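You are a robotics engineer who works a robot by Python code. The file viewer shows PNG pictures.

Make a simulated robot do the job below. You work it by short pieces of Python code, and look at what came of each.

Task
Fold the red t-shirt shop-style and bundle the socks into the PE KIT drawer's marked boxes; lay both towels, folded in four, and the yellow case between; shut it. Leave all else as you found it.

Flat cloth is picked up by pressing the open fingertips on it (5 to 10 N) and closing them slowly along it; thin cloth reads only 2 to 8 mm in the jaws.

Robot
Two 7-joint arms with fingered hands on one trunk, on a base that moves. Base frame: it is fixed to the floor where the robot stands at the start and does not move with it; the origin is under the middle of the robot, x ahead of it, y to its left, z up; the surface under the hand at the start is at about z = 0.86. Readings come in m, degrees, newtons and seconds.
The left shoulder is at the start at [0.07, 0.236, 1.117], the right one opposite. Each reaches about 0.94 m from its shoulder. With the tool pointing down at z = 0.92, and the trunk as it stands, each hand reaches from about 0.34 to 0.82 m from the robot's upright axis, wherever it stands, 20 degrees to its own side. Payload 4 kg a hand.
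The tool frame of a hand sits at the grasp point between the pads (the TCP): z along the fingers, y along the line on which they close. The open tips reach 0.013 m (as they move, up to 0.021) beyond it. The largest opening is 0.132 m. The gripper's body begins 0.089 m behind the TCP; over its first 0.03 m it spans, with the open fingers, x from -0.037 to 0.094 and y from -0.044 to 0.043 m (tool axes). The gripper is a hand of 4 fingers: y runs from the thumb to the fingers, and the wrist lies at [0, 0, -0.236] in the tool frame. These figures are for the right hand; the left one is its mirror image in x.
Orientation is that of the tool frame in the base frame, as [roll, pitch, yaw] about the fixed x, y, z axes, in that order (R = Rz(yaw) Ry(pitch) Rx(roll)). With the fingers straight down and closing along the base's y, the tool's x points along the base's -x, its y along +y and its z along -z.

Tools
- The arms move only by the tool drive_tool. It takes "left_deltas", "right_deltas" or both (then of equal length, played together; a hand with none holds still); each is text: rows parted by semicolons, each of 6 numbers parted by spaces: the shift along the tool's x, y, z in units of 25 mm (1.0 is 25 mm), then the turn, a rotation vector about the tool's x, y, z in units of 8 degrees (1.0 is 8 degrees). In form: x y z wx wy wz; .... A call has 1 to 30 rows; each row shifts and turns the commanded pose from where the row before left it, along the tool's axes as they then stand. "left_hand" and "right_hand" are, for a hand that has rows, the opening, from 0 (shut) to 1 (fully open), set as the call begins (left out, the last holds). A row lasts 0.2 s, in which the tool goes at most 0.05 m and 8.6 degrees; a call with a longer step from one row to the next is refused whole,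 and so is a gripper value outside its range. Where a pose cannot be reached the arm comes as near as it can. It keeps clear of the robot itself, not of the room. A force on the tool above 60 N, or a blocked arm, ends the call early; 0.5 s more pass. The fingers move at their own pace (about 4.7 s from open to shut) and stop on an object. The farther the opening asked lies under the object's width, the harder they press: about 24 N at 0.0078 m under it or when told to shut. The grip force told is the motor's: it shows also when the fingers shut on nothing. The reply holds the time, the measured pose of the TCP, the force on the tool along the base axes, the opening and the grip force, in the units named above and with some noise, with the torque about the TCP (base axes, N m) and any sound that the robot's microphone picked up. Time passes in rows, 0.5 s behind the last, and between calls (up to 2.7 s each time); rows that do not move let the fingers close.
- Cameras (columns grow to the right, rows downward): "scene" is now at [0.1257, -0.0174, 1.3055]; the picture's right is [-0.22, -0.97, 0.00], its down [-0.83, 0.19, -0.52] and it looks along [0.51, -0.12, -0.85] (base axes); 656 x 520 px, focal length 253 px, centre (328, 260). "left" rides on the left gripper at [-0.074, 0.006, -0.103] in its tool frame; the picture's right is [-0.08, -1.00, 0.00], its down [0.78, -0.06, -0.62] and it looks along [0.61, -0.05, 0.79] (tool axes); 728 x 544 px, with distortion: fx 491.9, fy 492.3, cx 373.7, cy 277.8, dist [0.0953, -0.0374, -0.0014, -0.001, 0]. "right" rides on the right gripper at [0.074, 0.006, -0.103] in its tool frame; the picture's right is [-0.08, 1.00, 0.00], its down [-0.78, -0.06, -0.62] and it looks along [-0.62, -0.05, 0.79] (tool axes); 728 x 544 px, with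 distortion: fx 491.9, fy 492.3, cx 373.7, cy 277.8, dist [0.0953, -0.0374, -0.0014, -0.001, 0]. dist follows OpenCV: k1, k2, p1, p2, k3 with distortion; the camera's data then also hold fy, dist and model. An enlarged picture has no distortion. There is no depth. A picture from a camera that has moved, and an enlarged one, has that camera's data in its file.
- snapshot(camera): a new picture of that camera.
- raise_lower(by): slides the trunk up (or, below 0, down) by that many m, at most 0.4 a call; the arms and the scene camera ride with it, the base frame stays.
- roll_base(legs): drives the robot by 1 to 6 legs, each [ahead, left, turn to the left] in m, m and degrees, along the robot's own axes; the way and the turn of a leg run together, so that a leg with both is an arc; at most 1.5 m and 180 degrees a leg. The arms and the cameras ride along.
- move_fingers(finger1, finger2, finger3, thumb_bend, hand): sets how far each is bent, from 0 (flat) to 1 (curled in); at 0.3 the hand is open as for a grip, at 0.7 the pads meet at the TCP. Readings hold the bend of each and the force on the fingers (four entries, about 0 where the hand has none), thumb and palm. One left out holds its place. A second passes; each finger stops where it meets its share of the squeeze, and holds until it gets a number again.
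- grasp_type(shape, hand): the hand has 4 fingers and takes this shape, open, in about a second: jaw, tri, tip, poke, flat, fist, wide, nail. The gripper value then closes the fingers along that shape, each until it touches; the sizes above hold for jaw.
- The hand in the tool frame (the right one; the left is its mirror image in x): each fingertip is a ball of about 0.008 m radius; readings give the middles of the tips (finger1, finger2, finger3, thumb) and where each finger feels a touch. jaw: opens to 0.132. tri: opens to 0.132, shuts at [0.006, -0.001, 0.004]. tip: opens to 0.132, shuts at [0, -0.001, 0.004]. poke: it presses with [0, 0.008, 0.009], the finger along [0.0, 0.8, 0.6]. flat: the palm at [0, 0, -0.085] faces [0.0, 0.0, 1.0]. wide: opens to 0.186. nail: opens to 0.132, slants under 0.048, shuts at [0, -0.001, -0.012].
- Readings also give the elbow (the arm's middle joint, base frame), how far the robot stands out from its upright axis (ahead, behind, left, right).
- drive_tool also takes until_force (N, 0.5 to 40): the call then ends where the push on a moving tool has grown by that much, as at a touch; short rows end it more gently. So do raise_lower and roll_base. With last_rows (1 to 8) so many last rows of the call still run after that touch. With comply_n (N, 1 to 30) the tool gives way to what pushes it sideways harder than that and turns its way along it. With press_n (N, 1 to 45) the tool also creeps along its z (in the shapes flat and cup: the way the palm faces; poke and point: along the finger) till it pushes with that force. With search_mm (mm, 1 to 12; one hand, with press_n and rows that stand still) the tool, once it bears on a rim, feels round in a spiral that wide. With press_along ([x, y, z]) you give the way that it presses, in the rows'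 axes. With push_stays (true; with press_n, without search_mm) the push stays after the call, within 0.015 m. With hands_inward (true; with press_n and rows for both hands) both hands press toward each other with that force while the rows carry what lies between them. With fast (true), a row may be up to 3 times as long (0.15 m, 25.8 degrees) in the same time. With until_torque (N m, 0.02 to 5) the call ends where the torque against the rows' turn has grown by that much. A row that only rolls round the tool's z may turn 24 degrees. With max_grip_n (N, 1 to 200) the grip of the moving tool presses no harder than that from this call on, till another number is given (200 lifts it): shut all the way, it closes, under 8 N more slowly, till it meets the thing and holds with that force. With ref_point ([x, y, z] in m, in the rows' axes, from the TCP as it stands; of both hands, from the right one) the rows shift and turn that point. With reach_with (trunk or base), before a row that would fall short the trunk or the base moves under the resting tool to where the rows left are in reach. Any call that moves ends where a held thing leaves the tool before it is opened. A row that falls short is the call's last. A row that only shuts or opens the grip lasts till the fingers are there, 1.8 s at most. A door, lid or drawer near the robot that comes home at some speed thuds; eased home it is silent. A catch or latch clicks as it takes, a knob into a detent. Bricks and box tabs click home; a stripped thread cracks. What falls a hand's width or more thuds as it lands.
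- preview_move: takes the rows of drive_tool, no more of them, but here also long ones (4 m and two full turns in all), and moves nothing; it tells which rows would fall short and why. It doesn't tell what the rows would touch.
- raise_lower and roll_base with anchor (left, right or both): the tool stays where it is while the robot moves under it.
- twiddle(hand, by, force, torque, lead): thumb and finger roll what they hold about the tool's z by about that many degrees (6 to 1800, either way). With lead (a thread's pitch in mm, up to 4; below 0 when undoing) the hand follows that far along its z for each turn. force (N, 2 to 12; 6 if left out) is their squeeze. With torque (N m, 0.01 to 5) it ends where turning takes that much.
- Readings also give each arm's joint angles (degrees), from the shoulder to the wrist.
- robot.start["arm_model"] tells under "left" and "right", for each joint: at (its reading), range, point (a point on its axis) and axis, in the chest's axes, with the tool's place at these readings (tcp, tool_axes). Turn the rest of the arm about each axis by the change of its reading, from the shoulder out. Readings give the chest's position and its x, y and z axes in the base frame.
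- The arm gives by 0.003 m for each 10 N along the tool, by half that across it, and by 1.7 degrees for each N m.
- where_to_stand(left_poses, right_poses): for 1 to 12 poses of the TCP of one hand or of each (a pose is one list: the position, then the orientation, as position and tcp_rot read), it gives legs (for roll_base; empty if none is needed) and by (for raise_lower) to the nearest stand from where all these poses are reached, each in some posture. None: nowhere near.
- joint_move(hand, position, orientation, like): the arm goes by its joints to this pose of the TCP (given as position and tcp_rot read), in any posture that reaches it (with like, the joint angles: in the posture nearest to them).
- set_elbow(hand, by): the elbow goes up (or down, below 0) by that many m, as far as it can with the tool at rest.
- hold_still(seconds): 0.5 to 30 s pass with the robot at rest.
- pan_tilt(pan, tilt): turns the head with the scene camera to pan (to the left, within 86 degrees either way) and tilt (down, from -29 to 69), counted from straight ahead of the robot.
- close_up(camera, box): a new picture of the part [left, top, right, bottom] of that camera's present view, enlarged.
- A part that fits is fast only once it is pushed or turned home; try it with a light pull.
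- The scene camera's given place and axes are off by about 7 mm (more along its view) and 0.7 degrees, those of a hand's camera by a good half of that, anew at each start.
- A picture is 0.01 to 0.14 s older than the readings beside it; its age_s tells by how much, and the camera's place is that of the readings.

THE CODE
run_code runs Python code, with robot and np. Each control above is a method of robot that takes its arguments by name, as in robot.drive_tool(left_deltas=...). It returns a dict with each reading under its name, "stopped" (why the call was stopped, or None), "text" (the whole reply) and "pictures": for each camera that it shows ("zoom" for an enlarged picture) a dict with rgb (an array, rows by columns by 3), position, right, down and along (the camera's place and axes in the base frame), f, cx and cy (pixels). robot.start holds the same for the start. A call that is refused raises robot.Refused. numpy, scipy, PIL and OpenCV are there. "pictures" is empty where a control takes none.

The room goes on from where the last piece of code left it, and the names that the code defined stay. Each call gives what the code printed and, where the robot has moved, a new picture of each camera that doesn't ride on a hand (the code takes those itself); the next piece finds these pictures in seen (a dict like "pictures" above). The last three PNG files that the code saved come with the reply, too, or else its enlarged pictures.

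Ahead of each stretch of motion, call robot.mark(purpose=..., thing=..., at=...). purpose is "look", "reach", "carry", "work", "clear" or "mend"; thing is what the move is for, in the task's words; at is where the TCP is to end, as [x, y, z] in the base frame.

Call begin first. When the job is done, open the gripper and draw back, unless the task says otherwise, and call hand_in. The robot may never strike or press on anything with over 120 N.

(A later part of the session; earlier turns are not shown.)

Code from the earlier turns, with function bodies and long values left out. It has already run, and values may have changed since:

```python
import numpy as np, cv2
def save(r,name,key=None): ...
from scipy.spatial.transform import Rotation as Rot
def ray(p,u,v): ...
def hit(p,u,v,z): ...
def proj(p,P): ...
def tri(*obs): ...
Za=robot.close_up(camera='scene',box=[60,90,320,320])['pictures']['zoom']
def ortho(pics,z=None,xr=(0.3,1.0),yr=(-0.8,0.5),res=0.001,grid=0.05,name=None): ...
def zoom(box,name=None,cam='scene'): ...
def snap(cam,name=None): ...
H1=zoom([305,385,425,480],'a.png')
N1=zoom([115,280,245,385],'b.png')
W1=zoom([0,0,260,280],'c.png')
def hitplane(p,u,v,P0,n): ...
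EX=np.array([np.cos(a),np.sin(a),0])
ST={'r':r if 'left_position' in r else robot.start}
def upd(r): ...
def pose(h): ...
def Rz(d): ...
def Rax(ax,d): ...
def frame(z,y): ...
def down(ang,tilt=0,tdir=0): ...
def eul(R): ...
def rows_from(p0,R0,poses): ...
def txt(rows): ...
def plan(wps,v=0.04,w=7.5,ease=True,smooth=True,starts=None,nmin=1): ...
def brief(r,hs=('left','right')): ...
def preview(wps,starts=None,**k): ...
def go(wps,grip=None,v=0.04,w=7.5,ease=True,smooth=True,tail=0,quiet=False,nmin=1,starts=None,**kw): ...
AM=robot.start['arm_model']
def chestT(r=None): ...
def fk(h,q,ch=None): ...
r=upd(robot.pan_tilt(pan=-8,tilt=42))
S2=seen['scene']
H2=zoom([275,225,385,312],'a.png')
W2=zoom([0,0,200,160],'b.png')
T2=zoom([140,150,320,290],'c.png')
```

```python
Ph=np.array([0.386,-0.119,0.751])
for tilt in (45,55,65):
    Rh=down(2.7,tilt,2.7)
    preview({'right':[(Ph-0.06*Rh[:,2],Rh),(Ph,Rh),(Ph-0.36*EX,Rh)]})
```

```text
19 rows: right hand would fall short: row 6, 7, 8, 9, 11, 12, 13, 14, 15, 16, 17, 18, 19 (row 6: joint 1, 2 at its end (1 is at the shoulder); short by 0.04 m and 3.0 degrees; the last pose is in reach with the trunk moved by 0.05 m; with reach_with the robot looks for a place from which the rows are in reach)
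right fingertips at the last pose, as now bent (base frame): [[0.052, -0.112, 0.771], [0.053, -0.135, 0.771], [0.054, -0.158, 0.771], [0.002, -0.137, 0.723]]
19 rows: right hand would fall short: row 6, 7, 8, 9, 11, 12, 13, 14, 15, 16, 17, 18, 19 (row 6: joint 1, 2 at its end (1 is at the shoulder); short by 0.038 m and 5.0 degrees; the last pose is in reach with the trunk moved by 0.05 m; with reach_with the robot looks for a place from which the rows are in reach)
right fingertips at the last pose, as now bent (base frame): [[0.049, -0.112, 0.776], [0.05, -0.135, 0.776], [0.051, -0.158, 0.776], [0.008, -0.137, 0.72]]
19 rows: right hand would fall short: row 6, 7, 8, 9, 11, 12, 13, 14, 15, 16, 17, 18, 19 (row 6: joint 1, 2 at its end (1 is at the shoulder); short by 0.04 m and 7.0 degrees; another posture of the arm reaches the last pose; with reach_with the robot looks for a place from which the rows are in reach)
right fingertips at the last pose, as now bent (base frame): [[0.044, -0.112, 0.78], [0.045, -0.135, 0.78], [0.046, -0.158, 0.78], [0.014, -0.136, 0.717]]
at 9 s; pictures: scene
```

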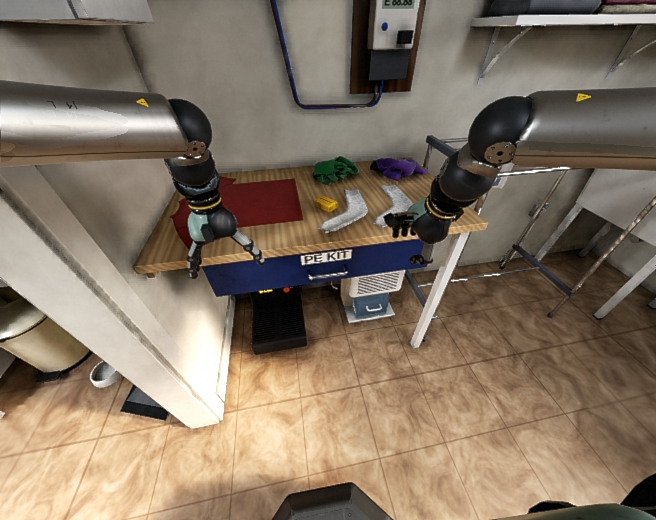

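```python
from scipy.optimize import least_squares
def _rv(a,th):
    K=np.array([[0,-a[2],a[1]],[a[2],0,-a[0]],[-a[1],a[0],0]]);return np.eye(3)+np.sin(th)*K+(1-np.cos(th))*K@K
_M={h:dict(a=[np.array(a)/np.linalg.norm(a) for a in AM[h]['axis']],p=np.array(AM[h]['point']),at=np.array(AM[h]['at']),tcp=np.array(AM[h]['tcp']),T=Rot.from_matrix(np.array(AM[h]['tool_axes']).T).as_matrix(),rg=np.array(AM[h]['range'])) for h in AM}
def fk(h,q,ch=None):
    m=_M[h];R=np.eye(3);t=np.zeros(3);pts=np.zeros((7,3));axs=np.zeros((7,3));d=np.radians(np.array(q)-m['at'])
    for i in range(7):
        p=m['p'][i];pts[i]=R@p+t;axs[i]=R@m['a'][i];Ri=_rv(m['a'][i],d[i]);t=R@(p-Ri@p)+t;R=R@Ri
    c,C=ch or chestT()
    return C@(R@m['tcp']+t)+c,C@R@m['T'],pts@C.T+c,axs@C.T
def logR(R):
    w=np.array([R[2,1]-R[1,2],R[0,2]-R[2,0],R[1,0]-R[0,1]])/2;s=np.linalg.norm(w);c=(np.trace(R)-1)/2
    return w if s<1e-8 else w/s*np.arctan2(s,c)
def ik(h,P,Q,q0,ch=None,it=60,null=0.0):
    rg=_M[h]['rg'];q=np.clip(np.array(q0,float),rg[:,0],rg[:,1]);mid=rg.mean(1);half=(rg[:,1]-rg[:,0])/2;ch=ch or chestT()
    for k in range(it):
        p,R,pts,axs=fk(h,q,ch);e=np.r_[np.array(P)-p,0.3*logR(Q@R.T)]
        if np.linalg.norm(e)<2e-4 and (not null or k>it*0.7):break
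        J=np.vstack([np.cross(axs,p-pts).T,0.3*axs.T]);fr=np.ones(7)
        for _ in range(3):
            Jf=J*fr;Ji=Jf.T@np.linalg.inv(Jf@Jf.T+1e-4*np.eye(6));dq=Ji@e
            if null and k<it*0.7:
                u=(q-mid)/half;dq=dq+(np.eye(7)-Ji@Jf)@(-null*u**5*fr)
            bad=((q<=rg[:,0])&(dq<0))|((q>=rg[:,1])&(dq>0))
            if not (bad&(fr>0)).any():break
            fr[bad]=0
        dq=np.degrees(dq);dq*=min(1,20/max(1e-9,np.abs(dq).max()));q=np.clip(q+dq,rg[:,0],rg[:,1])
    p,R,pts,axs=fk(h,q,ch);e=np.r_[np.array(P)-p,0.3*logR(Q@R.T)]
    return q,np.linalg.norm(e),pts
def margin(h,q):
    rg=_M[h]['rg'];return np.minimum(q-rg[:,0],rg[:,1]-q).min()
def chest_at(x,y,z,hd=0):return np.array([x,y,z])+Rz(hd)@np.array([0.003,-0.0017,0]),Rz(hd)@np.array(robot.start['chest axes']).T
def families(h,P,Q,ch=None,n=25,show=True):
    rg=_M[h]['rg'];rs=np.random.RandomState(0);out=[]
    for i in range(n):
        q,e,pts=ik(h,P,Q,rs.uniform(rg[:,0],rg[:,1]),ch,it=90,null=0.5)
        if e<2e-3 and not any(np.abs(q-o[0]).max()<20 for o in out):out.append((q,margin(h,q),pts[3]))
    out.sort(key=lambda o:-o[1])
    if show:
        for q,m,e in out:print('   ',np.round(q),'m=%.0f'%m,'elbow',np.round(e,2))
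    return out
import time;t0=time.time()
Rh=down(2.7,55,2.7)
print('handle');families('right',Ph,Rh);print('pulled');families('right',Ph-0.33*EX,Rh)
for zc in (1.117,1.25,1.35):
    for P in ([0.5,-0.15,0.86],[0.75,-0.1,0.86]):
        print(zc,P);families('right',P,down(90),chest_at(0,0,zc),n=14)
print(time.time()-t0)
```

```text
handle
    [ 35.  27. -54.  97.   1. -62.  56.] m=47 elbow [-0.05 -0.39  0.87]
    [ 23.  16. -39.  97.  14. -60.  26.] m=39 elbow [-0.09 -0.33  0.81]
pulled
    [-33.  11. -47. 143.  60. -36. -35.] m=1 elbow [-0.42 -0.3   0.82]
    [  47.   42.  -97.  143.  -52. -107.  145.] m=1 elbow [-0.05 -0.46  0.92]
1.117 [0.5, -0.15, 0.86]
    [ 118.   30. -117.  109.  -70.   18.   76.] m=14 elbow [ 0.35 -0.39  1.25]
1.117 [0.75, -0.1, 0.86]
    [ 79.  -8.   3.  18. -34. -98. -48.] m=15 elbow [ 0.41 -0.19  1.08]
    [  72.  -10.   -0.   31.  -12. -104.  -68.] m=11 elbow [ 0.4  -0.17  1.04]
1.25 [0.5, -0.15, 0.86]
    [  97.   30. -114.  103.  -69.    1.   71.] m=15 elbow [ 0.38 -0.39  1.28]
1.25 [0.75, -0.1, 0.86]
1.35 [0.5, -0.15, 0.86]
    [  80.   29. -108.   92.  -67.  -10.   62.] m=17 elbow [ 0.38 -0.38  1.28]
    [  10.    1.  -16.   98.   12. -109.  -86.] m=6 elbow [ 0.16 -0.23  1.01]
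1.35 [0.75, -0.1, 0.86]
2.2893474102020264
at 9 s; pictures: none, as the robot has not moved
```

```python
Rh=down(2.7,55,2.7);Ppre=Ph-0.075*Rh[:,2]
qg,e,pts=ik('right',Ppre,Rh,[35,27,-54,97,1,-62,56],null=0.3);print(qg,e,pts[3])
q0=np.array(ST['r']['right_joint angles'])
for s in np.linspace(0,1,11):
    p,R,pts,_=fk('right',q0+(qg-q0)*s);print('%.1f'%s,p,'elb',pts[3],'z',R[:,2])
q=qg
for d in np.arange(0,0.37,0.04):
    q,e,pts=ik('right',Ph-d*EX,Rh,q,null=0.1);print('%.2f'%d,np.round(q),'%.4f'%e,pts[3],pts[5])
```

```text
[ 30.5     31.9823 -52.3445 113.3012   2.3392 -71.931   54.9237] 1.3973565384500667e-07 [-0.0747 -0.4186  0.8623]
0.0 [ 0.2576 -0.2991  0.9543] elb [-0.0683 -0.5083  1.2776] z [ 0.4251  0.0173 -0.905 ]
0.1 [ 0.2805 -0.3748  0.9623] elb [-0.1164 -0.5471  1.257 ] z [ 0.5618  0.0006 -0.8273]
0.2 [ 0.2898 -0.4404  0.9577] elb [-0.1598 -0.5765  1.2217] z [ 0.6693 -0.0316 -0.7423]
0.3 [ 0.2914 -0.4888  0.9387] elb [-0.194  -0.5954  1.1743] z [ 0.7458 -0.0726 -0.6622]
0.4 [ 0.2914 -0.5137  0.9068] elb [-0.2158 -0.6027  1.1182] z [ 0.7937 -0.1137 -0.5976]
0.5 [ 0.2947 -0.5109  0.8673] elb [-0.223  -0.5982  1.0582] z [ 0.8192 -0.145  -0.5549]
0.6 [ 0.3034 -0.4785  0.8275] elb [-0.2151 -0.5819  0.9994] z [ 0.8299 -0.1575 -0.5352]
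0.7 [ 0.3162 -0.4179  0.7954] elb [-0.1932 -0.5545  0.9466] z [ 0.8325 -0.1449 -0.5347]
0.8 [ 0.3285 -0.3332  0.7776] elb [-0.1599 -0.5171  0.9043] z [ 0.8312 -0.1053 -0.546 ]
0.9 [ 0.3336 -0.2316  0.7775] elb [-0.1189 -0.4711  0.8756] z [ 0.8268 -0.0416 -0.561 ]
1.0 [ 0.3246 -0.1219  0.794 ] elb [-0.0747 -0.4186  0.8623] z [ 0.8182  0.0386 -0.5736]
0.00 [ 34.  27. -53.  97.   2. -62.  54.] 0.0000 [-0.0537 -0.3894  0.8604] [ 0.1926 -0.1281  0.8865]
0.04 [ 31.  31. -56. 105.   8. -65.  53.] 0.0000 [-0.0706 -0.4105  0.8601] [ 0.1526 -0.13    0.8865]
0.08 [ 31.  35. -63. 112.  17. -68.  50.] 0.0000 [-0.0813 -0.4312  0.8663] [ 0.1127 -0.1319  0.8865]
0.12 [ 34.  39. -74. 118.  33. -71.  44.] 0.0000 [-0.0797 -0.4489  0.8808] [ 0.0727 -0.1338  0.8865]
0.16 [ 44.  40. -95. 123.  59. -74.  34.] 0.0000 [-0.0485 -0.4534  0.9105] [ 0.0328 -0.1357  0.8865]
0.20 [  83.   35. -137.  130.   34.  -83.   91.] 0.0000 [ 0.0456 -0.4358  1.0604] [-0.0072 -0.1376  0.8865]
0.24 [  79.   38. -124.  135.  -17.  -89.  131.] 0.0000 [ 0.0329 -0.4498  1.0448] [-0.0471 -0.1395  0.8865]
0.28 [  65.   41. -110.  139.  -38.  -97.  141.] 0.0000 [ 0.0029 -0.4607  0.9878] [-0.0871 -0.1414  0.8865]
0.32 [  53.   42. -102.  143.  -48. -104.  144.] 0.0000 [-0.0279 -0.4631  0.9434] [-0.127  -0.1433  0.8865]
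0.36 [  13.   36.  -64.  144.  -84. -114.  148.] 0.0046 [-0.1698 -0.4385  0.8311] [-0.1666 -0.1425  0.8819]
at 9 s; pictures: none, as the robot has not moved
```

```python
robot.mark(purpose='reach',thing='PE KIT drawer handle',at=Ph.tolist())
r=upd(robot.joint_move(hand='right',position=Ppre.tolist(),orientation=eul(Rh).tolist(),like=qg.tolist()));brief(r,['right'])
RH=snap('right','a.png')
uv=proj(RH,[[0.3846,-0.0652,0.751],[0.3882,-0.1722,0.752],[0.4171,-0.0572,0.752],[0.4228,-0.1776,0.751]]);print(uv)
```

```text
t=13.8 stop=None base=[-0.3171, -0.0185, 0.2] chestz=1.117
 right p=[0.3243, -0.1215, 0.7947] rot=[124.9, 0.0, 92.8] F=[0.3, 0.0, 0.2] w=0.0533 g=0.1 elb=[-0.075, -0.4201, 0.863]
   q=[30.6, 32.3, -52.9, 114.2, 3.6, -72.4, 54.1] ff=[0.0, 0.0, 0.1, 0.1, 0.0, 0.0]
[[359.7692 -33.6506]
 [382.8735 257.136 ]
 [418.2516 -74.1332]
 [420.824  232.4902]]
at 14 s; pictures: scene, a.png
```

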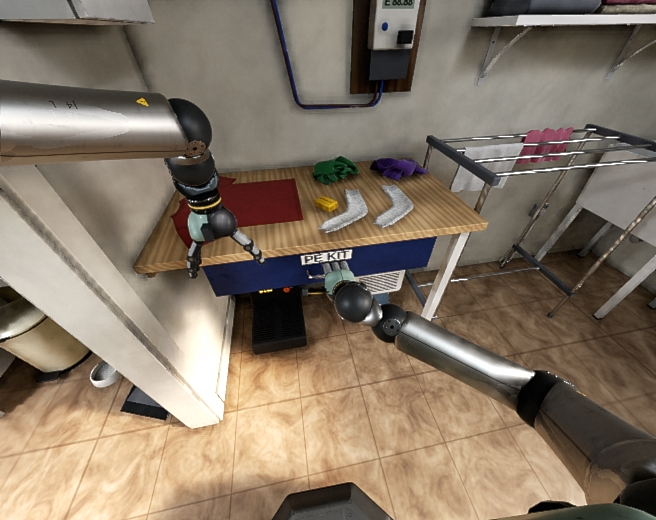

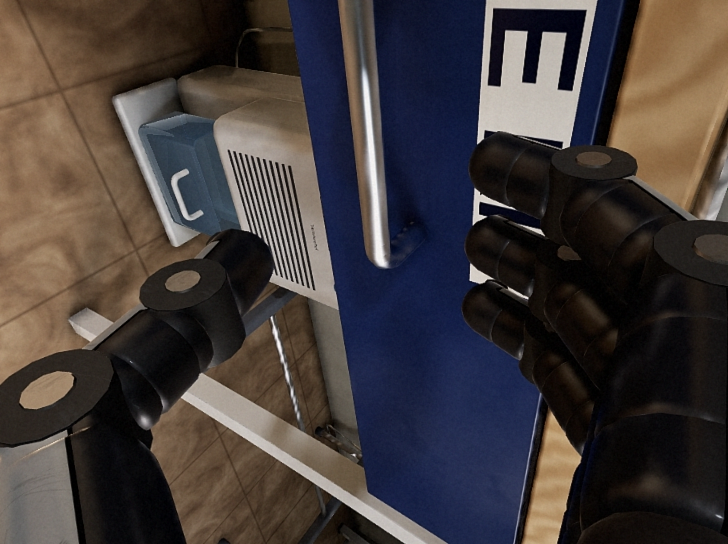

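```python
S3=seen['scene']
TG3=zoom([300,140,370,196]);TP3=zoom([365,140,435,196]);SK3=zoom([305,170,425,250])
r=go({'right':[(Ph-0.012*Rh[:,2],Rh)]},grip={'right':0.25},v=0.018,quiet=True)
r=go({'right':[(Ph+0.003*Rh[:,2],Rh)]},v=0.005,until_force=4)
r=upd(robot.drive_tool(right_deltas='0 0 0 0 0 0',right_hand=0));brief(r,['right'])
snap('right','a.png')
p,R=pose('right')
preview({'right':[(p-0.34*EX,R)]},v=0.02,ease=False)
```

```text
t=16.6 stop=None base=[-0.3171, -0.0185, 0.2] chestz=1.117
 right p=[0.3885, -0.1194, 0.7491] rot=[125.1, 0.0, 92.8] F=[0.5, 0.1, 0.1] w=0.0322 g=0.1 elb=[-0.0549, -0.3891, 0.858]
   q=[33.1, 26.5, -52.3, 97.7, 2.6, -62.0, 52.8] ff=[0.0, 0.1, 0.1, 0.0, 0.0, 0.0]
  right joints allow a turn about the tool's z of: [120.0, -340.0]
t=18.5 stop=None base=[-0.317, -0.0184, 0.2] chestz=1.117
 right p=[0.3894, -0.1198, 0.7433] rot=[125.4, 0.2, 92.8] F=[4.4, 1.0, -3.7] w=0.0021 g=24.3 elb=[-0.0551, -0.388, 0.8582]
   q=[33.1, 26.5, -52.7, 97.3, 2.8, -61.8, 52.7] ff=[3.9, 0.1, 3.8, 0.0, 17.4, 0.0]
  left_mean force: [-0.27, 0.01, -0.12] | right_mean force: [2.1, 0.38, -0.38] | right_touch: [[0.0233, 0.0043, -0.006], -, [-0.023, 0.005, -0.0062], [0.0004, -0.002, -0.0047]] | right joints allow a turn about the tool's z of: [120.0, -340.0]
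18 rows: every row is in reach
right fingertips at the last pose, as now bent (base frame): [[0.051, -0.111, 0.748], [0.055, -0.134, 0.75], [0.054, -0.157, 0.748], [0.047, -0.134, 0.742]]
at 18 s; pictures: scene, a.png
```

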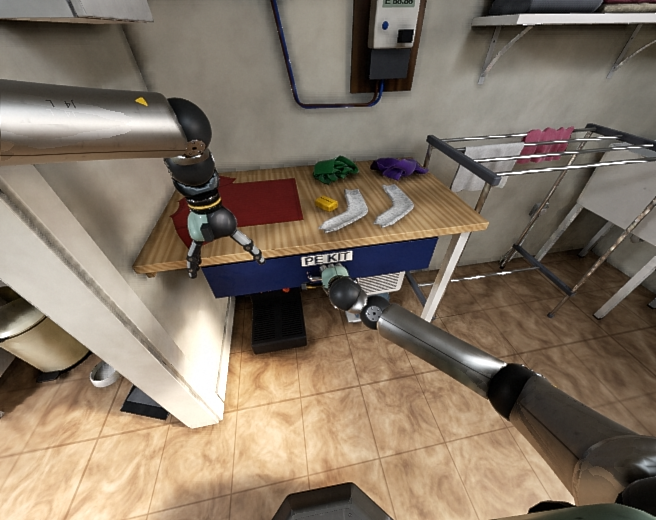

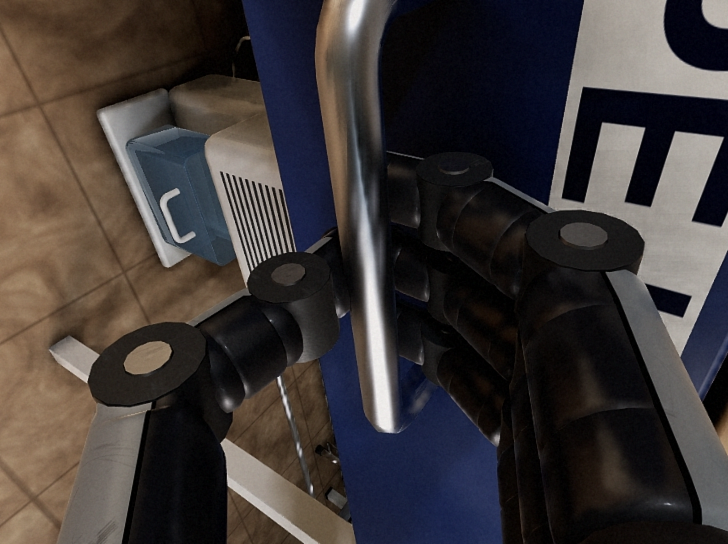

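```python
p,R=pose('right');PH0=p.copy()
robot.mark(purpose='work',thing='PE KIT drawer',at=(p-0.34*EX).tolist())
r=go({'right':[(p-0.34*EX,R)]},v=0.015,ease=False,until_force=18,comply_n=6)
print(pose('right')[0]-PH0)
```

```text
t=27.2 stop=None base=[-0.3171, -0.0184, 0.3] chestz=1.118
 right p=[0.1922, -0.1274, 0.7428] rot=[125.4, 0.0, 92.7] F=[3.4, 4.3, -7.2] w=0.0000 g=24.1 elb=[0.0701, -0.379, 1.0428]
   q=[81.4, 23.6, -147.3, 125.6, 83.6, -84.8, 55.3] ff=[2.6, 0.0, 3.0, 0.0, 20.2, 0.1]
  right_touch: [[0.0234, 0.0022, -0.0086], -, [-0.0231, 0.0032, -0.01], [0.0001, -0.0034, -0.0056]] | right hand out of reach, approached as far as the arm can: row 14 (row 14: joint 3, 5 at its end (1 is at the shoulder); short by 0.006 m and 0.0 degrees) | right joints allow a turn about the tool's z of: [110.0, -340.0]
[-0.1972 -0.0076 -0.0005]
at 27 s; pictures: scene
```

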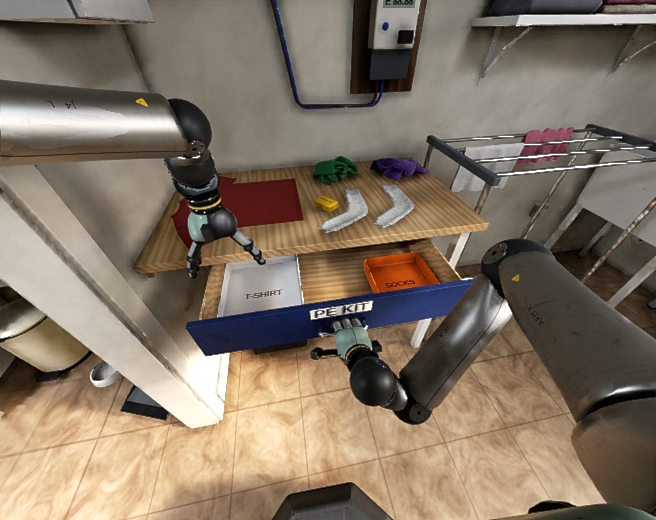

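```python
S4=seen['scene']
D4a=zoom([185,225,345,352],'a.png');D4b=zoom([320,215,480,342],'b.png')
```

```text
at 27 s; pictures: a.png, b.png
```

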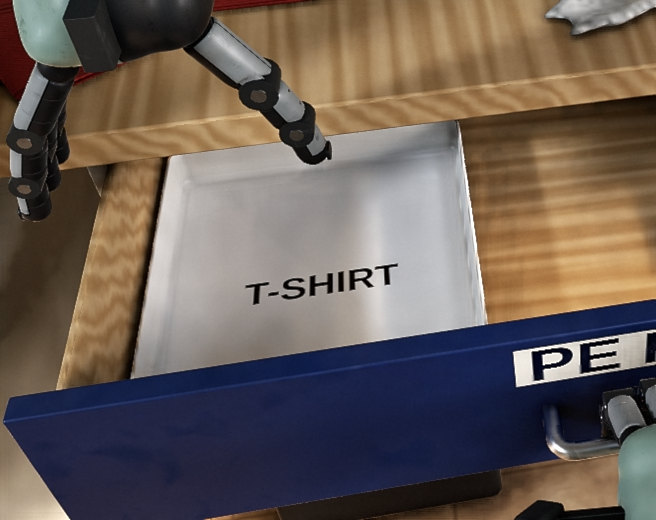

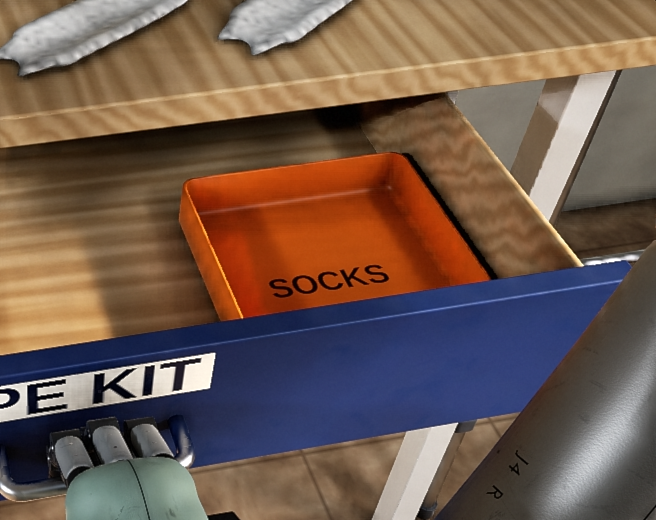

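```python
for n,(p,u,v) in dict(tb_l=(D4a,186,188),tb_r=(D4a,447,152),txt=(D4a,322,284),sb_l=(D4b,202,212),sb_r=(D4b,392,186)).items():print(n,hit(p,u,v,0.705))
robot.mark(purpose='work',thing='PE KIT drawer',at=(pose('right')[0]-0.15*EX).tolist())
r=upd(robot.roll_base(legs=[[-0.15,-0.0055,0]],until_force=14));brief(r,['right'])
print(pose('right')[0]-PH0)
```

```text
tb_l [0.5004 0.2167 0.705 ]
tb_r [ 0.5145 -0.0063  0.705 ]
txt [0.3761 0.0968 0.705 ]
sb_l [ 0.4524 -0.2706  0.705 ]
sb_r [ 0.4612 -0.4478  0.705 ]
t=30.5 stop=None base=[-0.4663, -0.0228, 0.0] chestz=1.118
 right p=[0.0438, -0.1327, 0.7429] rot=[125.4, 0.0, 92.7] F=[3.3, 4.1, -6.8] w=0.0000 g=23.8 elb=[-0.0781, -0.3851, 1.0418]
   q=[81.2, 23.6, -147.2, 125.5, 83.6, -84.8, 55.2] ff=[2.6, 0.1, 3.4, 0.1, 20.9, 0.0]
  right_touch: [[0.0232, 0.0024, -0.0088], -, [-0.0239, 0.0029, -0.0094], [-0.0003, -0.0028, -0.006]]
[-0.3456 -0.0129 -0.0004]
at 31 s; pictures: scene
```

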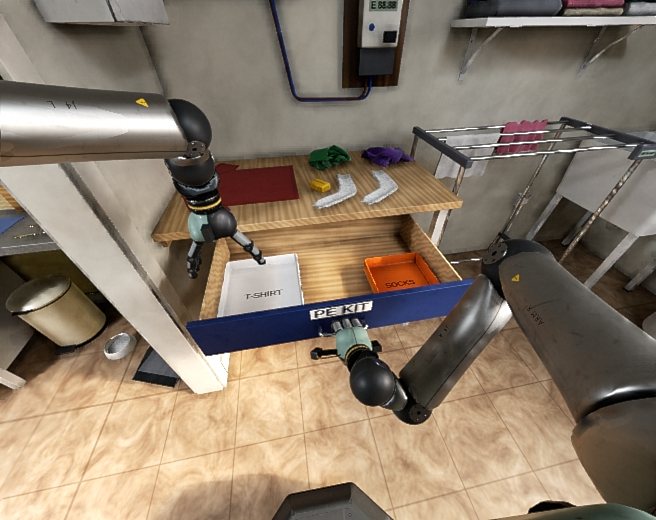

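```python
S5=seen['scene']
D5a=zoom([185,225,345,352],'a.png');D5b=zoom([320,200,480,327],'b.png')
o=ortho([S5,D5a,D5b],z=0.74,xr=(-0.05,0.65),yr=(-0.6,0.4),name='c.png')
```

```text
at 31 s; pictures: a.png, b.png, c.png
```

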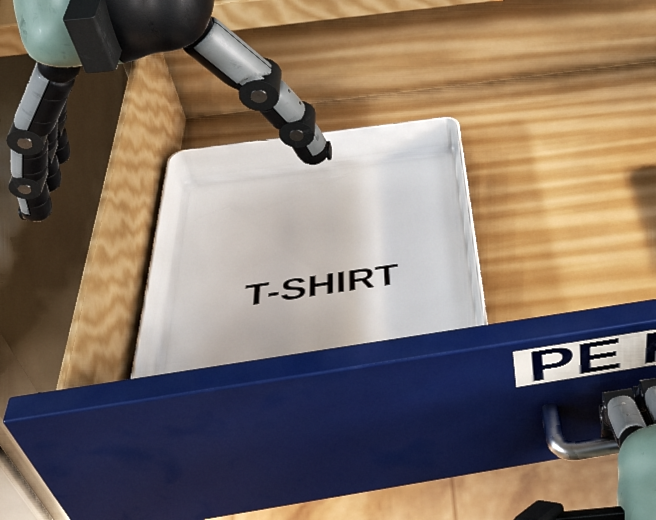

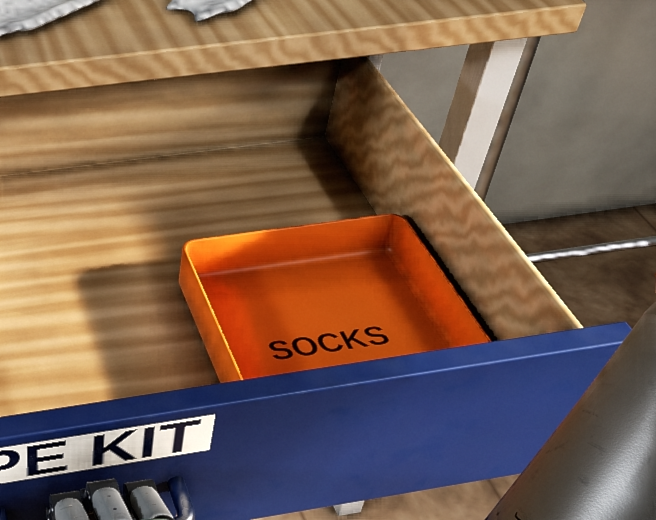

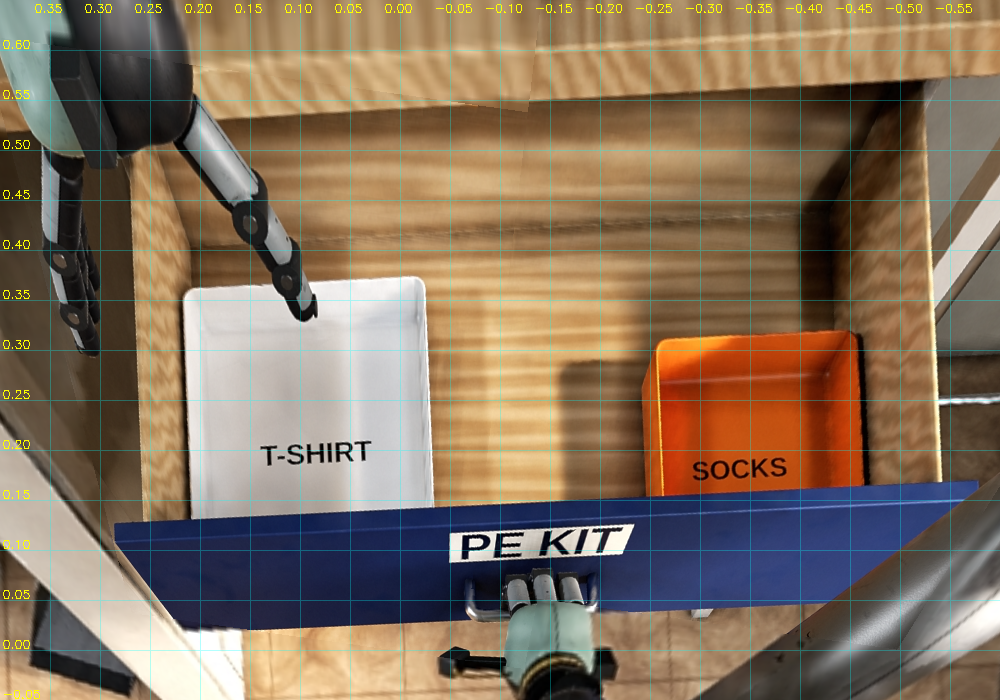

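```python
W5=zoom([30,0,200,135],'a.png')
F5=zoom([140,290,280,401],'b.png')
T5=zoom([165,140,315,259],'c.png')
Lc=snap('left')
```

```text
at 31 s; pictures: a.png, b.png, c.png
```

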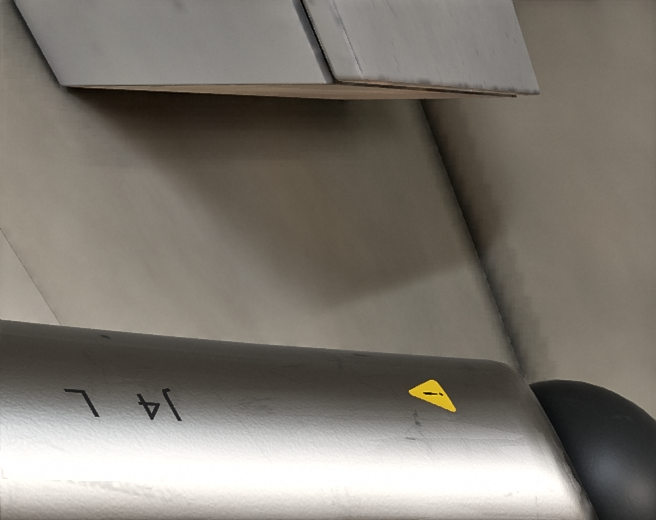

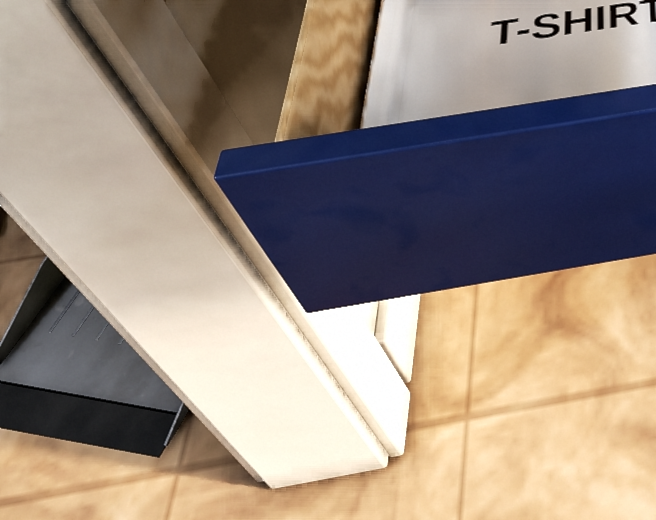

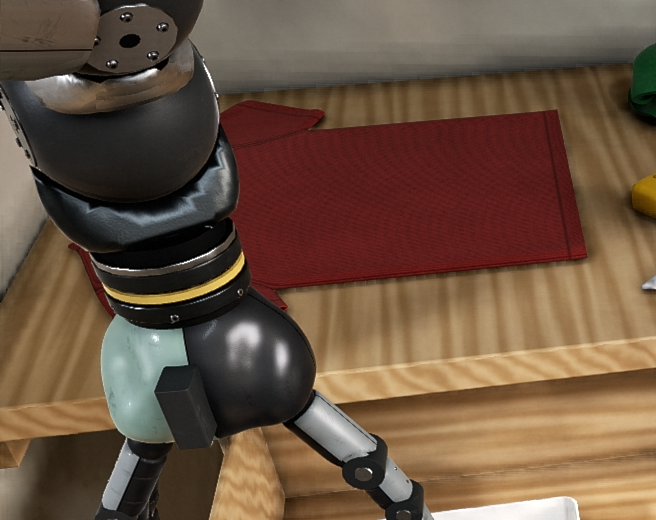

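```python
print('cab near',tri((W5,335,80),(W2,257,60)))
print('cab far',tri((W5,539,94),(W2,501,76),(W1,259,211)))
for u,v in [(335,80),(62,86)]:print(hit(W5,u,v,1.3455))
o,d=ray(W5,62,86);print(o+d*(0.43-o[1])/d[1])
o,d=ray(W5,335,80);print(o+d*(0.295-o[1])/d[1])
print('frame foot',[hit(F5,u,v,0) for u,v in [(273,489),(388,466),(403,452)]])
print('far sleeve',[hit(T5,u,v,0.855) for u,v in [(248,100),(325,111),(312,129),(556,110),(586,257),(68,245)]])
print('drawer front',[hit(F5,u,v,0.82) for u,v in [(215,178),(221,151)]])
```

```text
cab near (array([0.4904, 0.3085, 1.3449]), [0.0001, 0.0001])
cab far (array([0.8631, 0.3126, 1.3449]), [0.0012, 0.0006, 0.0017])
[0.5255 0.3235 1.3455]
[0.7327 0.5946 1.3455]
[0.4585 0.43   1.3415]
[0.4587 0.295  1.3443]
frame foot [array([0.2431, 0.5269, 0.    ]), array([0.2498, 0.4108, 0.    ]), array([0.2624, 0.3972, 0.    ])]
far sleeve [array([0.9606, 0.298 , 0.855 ]), array([0.9172, 0.2101, 0.855 ]), array([0.8699, 0.2181, 0.855 ]), array([ 0.8851, -0.0383,  0.855 ]), array([ 0.5556, -0.052 ,  0.855 ]), array([0.6412, 0.4005, 0.855 ])]
drawer front [array([0.0498, 0.2408, 0.82  ]), array([0.0658, 0.2421, 0.82  ])]
at 31 s; pictures: none, as the robot has not moved
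```

```python
def boxd(P,lo,hi):
    P=np.atleast_2d(P);d=np.maximum(np.maximum(np.array(lo)-P,P-np.array(hi)),0);return np.linalg.norm(d,axis=1)
OBS=dict(frame=([0.24,0.395,0],[0.36,0.55,2]),wall=([0.3,0.42,0],[1.2,0.55,2]),cab=([0.455,0.295,1.342],[0.87,0.6,2]),back=([1.0,-1,0],[1.2,0.5,2]))
def arm_spheres(h,q,ch=None):
    p,R,pts,_=fk(h,q,ch);S=[]
    for a,b,r0,r1 in [(pts[1],pts[3],0.065,0.06),(pts[3],pts[4],0.06,0.045),(pts[4],pts[5],0.045,0.048),(pts[5],p-0.11*R[:,2],0.048,0.045)]:
        for s in np.linspace(0,1,7):S.append(np.r_[a+(b-a)*s,r0+(r1-r0)*s])
    sg=1 if h=='right' else -1
    S.append(np.r_[p+R@[sg*0.074,0.006,-0.103],0.025])
    return np.array(S)
def clearance(h,q,ch=None):
    S=arm_spheres(h,q,ch);d={k:(boxd(S[:,:3],*b)-S[:,3]).min() for k,b in OBS.items()};k=min(d,key=d.get);return d[k],k
def nullscan(h,P,Q,q0,ch=None,step=4):
    q,e,_=ik(h,P,Q,q0,ch,it=80,null=0.3)
    if e>1e-3:return []
    out={1:[],-1:[]}
    for sg in (1,-1):
        qq=q.copy();prev=None
        for k in range(80):
            p,R,pts,axs=fk(h,qq,ch);J=np.vstack([np.cross(axs,p-pts).T,0.3*axs.T]);n=np.linalg.svd(J)[2][-1]
            if prev is None:n=n*np.sign(n[2])*sg
            elif n@prev<0:n=-n
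            prev=n;qn=qq+n*step*2
            if margin(h,qn)<0:break
            qq,e,_=ik(h,P,Q,qn,ch,it=6)
            if e>1e-3:break
            out[sg].append(qq)
    return out[-1][::-1]+[q]+out[1]
QU={'left':[124.7,16.6,-129,81,-67,36,-29],'right':[118,30,-117,109,-70,18,-14]}
QD={'left':[10,1,-16,98,12,-109,0],'right':[10,1,-16,98,12,-109,0]}
for stand in [(0.0,-0.08,1.117,0),(0.0,-0.15,1.117,0),(0.0,-0.15,1.2,15)]:
    ch=chest_at(*stand);print(stand)
    for P in ([0.36,0.27,0.86],[0.48,0.27,0.86],[0.62,0.28,0.86],[0.5,0.27,0.98]):
        L=nullscan('left',P,down(182.5),QU['left'],ch)
        if not L:print(P,'none');continue
        print(P)
        for q in [L[0],L[len(L)//2],L[-1]]:print('    ',np.round(q),np.round(fk('left',q,ch)[2][3],2),'%.3f %s'%clearance('left',q,ch))
```

```text
(0.0, -0.08, 1.117, 0)
[0.36, 0.27, 0.86]
     [ 146.   70. -143.  136.  -79.   13.  -29.] [0.17 0.47 1.22] -0.041 frame
     [ 142.   71. -137.  136.  -82.   12.  -29.] [0.17 0.48 1.21] -0.042 frame
     [ 137.   73. -132.  135.  -84.   12.  -29.] [0.17 0.48 1.2 ] -0.043 frame
[0.48, 0.27, 0.86]
     [ 136.   51. -144.  112.  -66.   19.  -36.] [0.25 0.41 1.27] -0.060 frame
     [ 125.   57. -127.  111.  -77.   15.  -39.] [0.25 0.43 1.22] -0.060 frame
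     [ 117.   60. -116.  110.  -84.   12.  -40.] [0.25 0.44 1.2 ] -0.060 frame
[0.62, 0.28, 0.86]
     [ 122.   33. -144.   77.  -61.   34.  -48.] [0.34 0.33 1.26] 0.009 frame
     [ 115.   37. -129.   73.  -74.   26.  -55.] [0.34 0.34 1.22] -0.009 frame
     [ 110.   39. -118.   70.  -81.   20.  -59.] [0.34 0.35 1.2 ] -0.017 frame
[0.5, 0.27, 0.98]
     [ 149.   43. -147.  104.  -71.   36.  -41.] [0.23 0.38 1.33] -0.038 frame
     [ 144.   47. -137.  103.  -80.   32.  -43.] [0.24 0.39 1.31] -0.056 frame
     [ 141.   49. -131.  102.  -84.   30.  -44.] [0.24 0.4  1.29] -0.060 frame
(0.0, -0.15, 1.117, 0)
[0.36, 0.27, 0.86] none
[0.48, 0.27, 0.86]
     [ 138.   58. -146.  106.  -71.   19.  -49.] [0.22 0.37 1.25] -0.029 frame
     [ 131.   62. -135.  105.  -78.   15.  -51.] [0.22 0.38 1.22] -0.037 frame
     [ 123.   65. -123.  104.  -84.   12.  -52.] [0.22 0.39 1.2 ] -0.041 frame
[0.62, 0.28, 0.86]
     [ 121.   37. -145.   69.  -64.   35.  -59.] [0.33 0.28 1.24] 0.041 wall
     [ 114.   40. -130.   65.  -76.   27.  -66.] [0.33 0.29 1.21] 0.041 wall
     [ 109.   42. -119.   62.  -83.   20.  -70.] [0.33 0.3  1.19] 0.038 frame
[0.5, 0.27, 0.98]
     [ 148.   50. -146.   97.  -80.   33.  -55.] [0.22 0.34 1.31] 0.002 frame
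     [ 145.   52. -141.   96.  -84.   30.  -56.] [0.22 0.35 1.29] -0.006 frame
     [ 145.   52. -141.   96.  -84.   30.  -56.] [0.22 0.35 1.29] -0.006 frame
(0.0, -0.15, 1.2, 15)
[0.36, 0.27, 0.86]
     [ 124.   49. -143.  117.  -58.    8.  -43.] [0.15 0.39 1.32] -0.002 frame
     [ 110.   57. -121.  116.  -73.    3.  -46.] [0.13 0.42 1.26] -0.010 frame
     [  97.   60. -103.  114.  -82.   -0.  -48.] [0.13 0.42 1.22] -0.012 frame
[0.48, 0.27, 0.86]
     [ 119.   30. -147.   93.  -48.   23.  -43.] [0.24 0.32 1.33] 0.015 frame
     [ 106.   39. -122.   89.  -69.   13.  -53.] [0.22 0.36 1.26] -0.020 frame
     [ 93.  42. -99.  86. -83.   3. -59.] [0.22 0.37 1.21] -0.028 frame
[0.62, 0.28, 0.86]
     [ 102.    9. -146.   44.  -55.   45.  -59.] [0.33 0.22 1.24] 0.041 wall
     [  92.    6. -127.   22.  -77.   35.  -83.] [0.34 0.19 1.19] 0.041 wall
     [  86.   -3. -146.    3.  -78.   55.  -88.] [0.35 0.15 1.15] 0.041 wall
[0.5, 0.27, 0.98]
     [ 130.   28. -144.   89.  -58.   35.  -48.] [0.22 0.3  1.38] 0.023 cab
     [ 123.   33. -129.   86.  -72.   28.  -54.] [0.22 0.33 1.35] 0.011 frame
     [ 114.   37. -114.   83.  -84.   20.  -59.] [0.22 0.34 1.31] -0.007 frame
at 31 s; pictures: none, as the robot has not moved
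```

```python
def best(h,P,Q,ch,seeds):
    b=None
    for s in seeds:
        q,e,pts=ik(h,P,Q,s,ch,it=60,null=0.4)
        if e<1e-3 and (b is None or margin(h,q)>b[1]):b=(q,margin(h,q),pts[3])
    return b
for tilt in (0,10,20):
  print('tilt',tilt)
  for zc in (1.25,1.32,1.39,1.45):
    ch=chest_at(0,0,zc);s='%.2f: '%zc
    for x in np.arange(0.3,0.86,0.06):
        b=best('left',[x,0.25,0.86],down(0,tilt,0),ch,[[10,1,-16,98,12,-109,0],[45,0,0,50,0,-100,0]])
        s+=' %.2f:%s'%(x,'--      ' if b is None else '%4.0f/%3.0f'%(b[0][5],b[0][2]))
    print(s)
```

```text
tilt 0
1.25:  0.30:--       0.36:--       0.42:--       0.48:--       0.54:--       0.60:--       0.66:-110/ -2 0.72:-100/ -2 0.78:--       0.84:--      
1.32:  0.30:-113/ -9 0.36:-115/ -5 0.42:-115/  2 0.48:-114/ -4 0.54:-112/ -4 0.60:-107/ -2 0.66:-101/  1 0.72: -89/  2 0.78:--       0.84:--      
1.39:  0.30:-101/ -9 0.36:-103/ -7 0.42:-104/ -5 0.48:-103/ -3 0.54:-101/ -1 0.60: -97/ -2 0.66: -89/  2 0.72:--       0.78:--       0.84:--      
1.45:  0.30: -91/ -3 0.36: -93/ -2 0.42: -94/ -1 0.48: -94/  1 0.54: -91/  2 0.60: -86/  2 0.66: -76/ -2 0.72:--       0.78:--       0.84:--      
tilt 10
1.25:  0.30:--       0.36:--       0.42:--       0.48:--       0.54:-114/ -5 0.60:-110/ -4 0.66:-105/ -2 0.72: -97/ -1 0.78: -84/  1 0.84:--      
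1.32:  0.30: -99/-16 0.36:-104/-11 0.42:-105/ -7 0.48:-105/ -6 0.54:-103/ -4 0.60:-100/ -1 0.66: -95/ -1 0.72: -87/  2 0.78: -69/  0 0.84:--      
1.39:  0.30: -87/-11 0.36: -91/ -9 0.42: -93/ -4 0.48: -93/ -1 0.54: -92/  1 0.60: -89/  3 0.66: -84/  2 0.72: -74/ -2 0.78:--       0.84:--      
1.45:  0.30: -76/  7 0.36: -81/  6 0.42: -83/  4 0.48: -84/  4 0.54: -82/  3 0.60: -79/  1 0.66: -72/ -3 0.72: -58/ -1 0.78:--       0.84:--      
tilt 20
1.25:  0.30:--       0.36:--       0.42:-105/-11 0.48:-106/ -8 0.54:-104/ -6 0.60:-101/ -4 0.66: -97/ -1 0.72: -91/  2 0.78: -82/  1 0.84:--      
1.32:  0.30: -83/-16 0.36: -89/-14 0.42: -93/-11 0.48: -93/ -5 0.54: -92/ -2 0.60: -90/ -1 0.66: -87/  3 0.72: -81/  2 0.78: -70/ -4 0.84:--      
1.39:  0.30: -68/  1 0.36: -76/  9 0.42: -80/  7 0.48: -81/  5 0.54: -81/  4 0.60: -79/  3 0.66: -75/ -0 0.72: -68/ -4 0.78: -56/ -3 0.84:--      
1.45:  0.30: -60/-11 0.36: -65/ -5 0.42: -68/ -2 0.48: -70/ -1 0.54: -70/ -2 0.60: -68/ -4 0.66: -64/ -6 0.72: -56/ -9 0.78:--       0.84:--
at 31 s; pictures: none, as the robot has not moved
```

```python
p,R=pose('right')
R2=down(2.7,40,2.7)
preview({'right':[(p-0.035*R[:,2],R),(p-0.05*R[:,2]+[0,-0.01,0.04],R2)]},v=0.02)
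bx,by,bh=ST['r']['robot x, y, heading']
ch=chest_at(bx,by,1.37)
tg={'left':np.array([bx+0.45,0.27,0.93]),'right':np.array([bx+0.53,-0.05,0.93])}
QT={}
for h in tg:
    q,e,pts=ik(h,tg[h],down(2.5),QD[h],ch,null=0.3);QT[h]=q;print(h,np.round(q),e,pts[3])
    q0=np.array(ST['r'][h+'_joint angles'])
    for s in np.linspace(0,1,9):
        pp,RR,pts,_=fk(h,q0+(q-q0)*s,ch);print('  %.2f'%s,pp,'elb',pts[3],'z',RR[:,2],'%.2f %s'%clearance(h,q0+(q-q0)*s,ch))
```

```text
6 rows: every row is in reach
right fingertips at the last pose, as now bent (base frame): [[-0.001, -0.122, 0.81], [0.009, -0.145, 0.812], [0.002, -0.168, 0.809], [-0.002, -0.145, 0.808]]
left [   2.   -3.   12.  115.   -7. -115.   -3.] 0.015207094600428761 [-0.3561  0.2019  1.0242]
  0.00 [0.1414 0.1311 1.182 ] elb [-0.1071  0.2874  1.548 ] z [ 0.008   0.0052 -1.    ] 0.23 frame
  0.12 [ 0.1311 -0.03    1.1154] elb [-0.0694  0.2683  1.4738] z [ 0.1144 -0.2188 -0.969 ] 0.27 frame
  0.25 [ 0.0991 -0.1839  1.1209] elb [-0.0519  0.2518  1.3926] z [ 0.1991 -0.5353 -0.8209] 0.27 frame
  0.38 [ 0.0899 -0.2771  1.1906] elb [-0.0552  0.238   1.3093] z [ 0.3288 -0.7631 -0.5564] 0.27 frame
  0.50 [ 0.1322 -0.2728  1.2663] elb [-0.0794  0.2271  1.2285] z [ 0.5524 -0.7693 -0.321 ] 0.30 frame
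  0.62 [ 0.2019 -0.1712  1.2751] elb [-0.1235  0.2186  1.1547] z [ 0.7799 -0.5501 -0.2985] 0.34 frame
  0.75 [ 0.2306 -0.0105  1.1867] elb [-0.1864  0.2122  1.0928] z [ 0.8149 -0.2336 -0.5304] 0.33 frame
  0.88 [0.1571 0.1524 1.0405] elb [-0.2653  0.2069  1.0477] z [ 0.531  -0.0042 -0.8474] 0.24 frame
  1.00 [-0.022   0.2693  0.9176] elb [-0.3561  0.2019  1.0242] z [ 0.0218  0.0046 -0.9998] 0.25 frame
right [  23.   -5.  -31.   89.   19. -112.   10.] 1.585944301358584e-07 [-0.2378 -0.2108  1.064 ]
  0.00 [ 0.038  -0.1305  0.9972] elb [-0.0802 -0.3824  1.2946] z [ 0.8165  0.0383 -0.5761] 0.51 frame
  0.12 [ 0.0421 -0.0546  1.006 ] elb [-0.0821 -0.3559  1.2575] z [ 0.8116  0.0867 -0.5778] 0.45 frame
  0.25 [0.0486 0.0043 1.0233] elb [-0.0901 -0.3302  1.2218] z [ 0.7988  0.1004 -0.5931] 0.41 frame
  0.38 [0.06   0.0422 1.0424] elb [-0.1038 -0.3058  1.1882] z [ 0.7704  0.084  -0.632 ] 0.37 frame
  0.50 [0.0757 0.0573 1.0547] elb [-0.1224 -0.2831  1.1573] z [ 0.7137  0.0474 -0.6989] 0.34 frame
  0.62 [0.0916 0.0507 1.0525] elb [-0.1455 -0.2623  1.1292] z [ 0.6142  0.0051 -0.7892] 0.32 frame
  0.75 [0.1005 0.0263 1.0306] elb [-0.1726 -0.2434  1.1042] z [ 0.461  -0.0263 -0.887 ] 0.32 frame
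  0.88 [ 0.0939 -0.0097  0.9883] elb [-0.2034 -0.2263  1.0824] z [ 0.2523 -0.0316 -0.9671] 0.34 frame
  1.00 [ 0.0637 -0.05    0.93  ] elb [-0.2378 -0.2108  1.064 ] z [ 0.  0. -1.] 0.38 frame
at 31 s; pictures: scene
```

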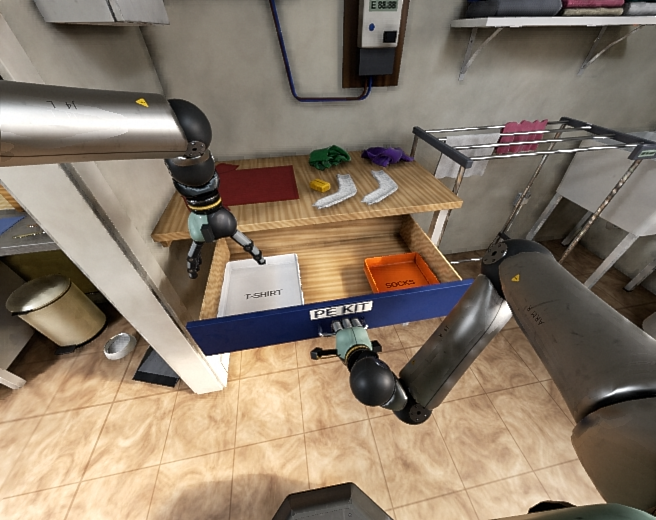

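```python
p,R=pose('right')
robot.mark(purpose='clear',thing='PE KIT drawer handle',at=(p-0.05*R[:,2]+[0,-0.01,0.04]).tolist())
r=upd(robot.drive_tool(right_deltas='0 0 0 0 0 0',right_hand=0.27));brief(r,['right'])
r=go({'right':[(p-0.035*R[:,2],R),(p-0.05*R[:,2]+[0,-0.01,0.04],R2)]},v=0.02)
robot.mark(purpose='reach',thing='red t-shirt',at=[0.47,0.28,0.86])
r=upd(robot.raise_lower(by=0.275));brief(r)
tg={'left':np.array([bx+0.47,0.24,0.99]),'right':np.array([bx+0.55,-0.10,0.99])}
Rr=down(2.5,25,2.5)
for h in ('left','right'):
    q,e,pts=ik(h,tg[h],Rr,QD[h],null=0.3);print(h,np.round(q),e)
    try:
        r=upd(robot.joint_move(hand=h,position=tg[h].tolist(),orientation=eul(Rr).tolist(),like=q.tolist()));brief(r,[h])
    except robot.Refused as ex:
        print('refused',ex);break
```

```text
t=33.3 stop=None base=[-0.4661, -0.0228, 0.0] chestz=1.118
 right p=[0.0437, -0.1328, 0.7403] rot=[125.5, -0.2, 92.7] F=[-3.8, -0.2, -1.3] w=0.0390 g=0.0 elb=[-0.0841, -0.3932, 1.032]
   q=[79.0, 25.2, -144.7, 125.1, 83.5, -83.8, 52.8] ff=[0.1, 4.1, 0.0, 0.1, 0.0, 0.0]
  left_mean force: [0.23, 0.2, -0.14] | right_mean force: [-0.86, 0.04, -1.84] | right_touch: [-, [-0.0001, 0.034, 0.0102], -, -] | right joints allow a turn about the tool's z of: [120.0, -350.0]
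t=36.6 stop=None base=[-0.466, -0.0228, 0.0] chestz=1.118
 right p=[0.0004, -0.1449, 0.8151] rot=[139.8, 0.0, 92.8] F=[0.4, 0.4, 0.0] w=0.0369 g=0.0 elb=[-0.218, -0.4761, 0.9079]
   q=[38.6, 43.0, -77.5, 141.5, 45.1, -100.0, 34.2] ff=[0.1, 0.0, 0.0, 0.1, 0.0, 0.1]
  right joints allow a turn about the tool's z of: [140.0, -210.0]
t=40.6 stop=None base=[-0.466, -0.0228, 0.0] chestz=1.393
 left p=[0.1489, 0.1281, 1.2013] rot=[179.7, 0.1, -179.8] F=[0.4, 0.5, -0.2] w=0.1318 g=0.2 elb=[-0.1031, 0.2849, 1.57]
   q=[124.6, 16.4, -129.3, 81.0, -67.6, 36.5, -119.5] ff=[0.1, 0.0, 0.0, 0.0, 0.0, 0.1]
 right p=[0.0018, -0.1449, 1.0893] rot=[139.7, 0.0, 92.7] F=[0.3, 0.3, 0.1] w=0.0369 g=0.1 elb=[-0.217, -0.476, 1.184]
   q=[39.0, 43.1, -78.0, 141.4, 44.9, -99.9, 34.7] ff=[0.0, 0.0, 0.0, 0.1, 0.0, 0.1]
left [ -8.  11.  -8. 130.  32. -97. -17.] 2.3315715269462935e-07
t=46.9 stop=None base=[-0.466, -0.0228, 0.0] chestz=1.393
 left p=[0.0036, 0.24, 0.9903] rot=[155.2, 0.1, 92.6] F=[0.1, 2.2, -0.6] w=0.1318 g=0.1 elb=[-0.4109, 0.272, 1.0509]
   q=[-7.9, 10.9, -7.8, 130.2, 31.7, -97.4, -16.6] ff=[0.0, 0.0, 0.1, 0.0, 0.1, 0.0]
right [ 14.   9. -35. 111.  17. -97.  17.] 1.6200085535210493e-07
t=49.4 stop=None base=[-0.466, -0.0228, 0.0] chestz=1.393
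 right p=[0.0839, -0.0995, 0.9903] rot=[155.1, 0.0, 92.6] F=[0.2, 0.0, 0.3] w=0.0369 g=0.0 elb=[-0.2841, -0.297, 1.0649]
   q=[14.4, 9.0, -35.3, 111.3, 16.5, -97.1, 17.6] ff=[0.1, 0.1, 0.1, 0.0, 0.0, 0.1]
at 49 s; pictures: scene
```

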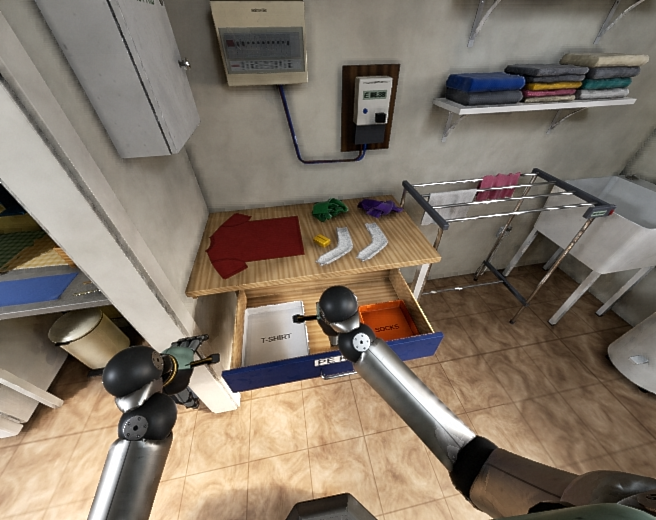

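```python
S6=seen['scene'];T6=zoom([190,195,330,306])
r=upd(robot.roll_base(legs=[[0.466,0.005,0]]));brief(r)
r=upd(robot.pan_tilt(pan=5,tilt=55))
S7=snap('scene')
```

```text
t=52.9 stop=None base=[-0.003, -0.0273, -0.8] chestz=1.393
 left p=[0.4706, 0.2343, 0.9896] rot=[155.3, 0.1, 91.7] F=[0.0, 1.9, -0.4] w=0.1318 g=0.1 elb=[0.056, 0.2719, 1.0499]
   q=[-7.8, 10.9, -7.7, 130.1, 31.7, -97.5, -16.6] ff=[0.0, 0.0, 0.0, 0.0, 0.1, 0.1]
 right p=[0.5454, -0.1073, 0.9899] rot=[155.1, 0.0, 91.7] F=[0.4, 0.0, -0.1] w=0.0369 g=0.0 elb=[0.174, -0.2991, 1.065]
   q=[14.4, 9.0, -35.2, 111.4, 16.5, -97.1, 17.5] ff=[0.0, 0.1, 0.0, 0.1, 0.1, 0.0]
at 54 s; pictures: scene, 062_zoom.png
```

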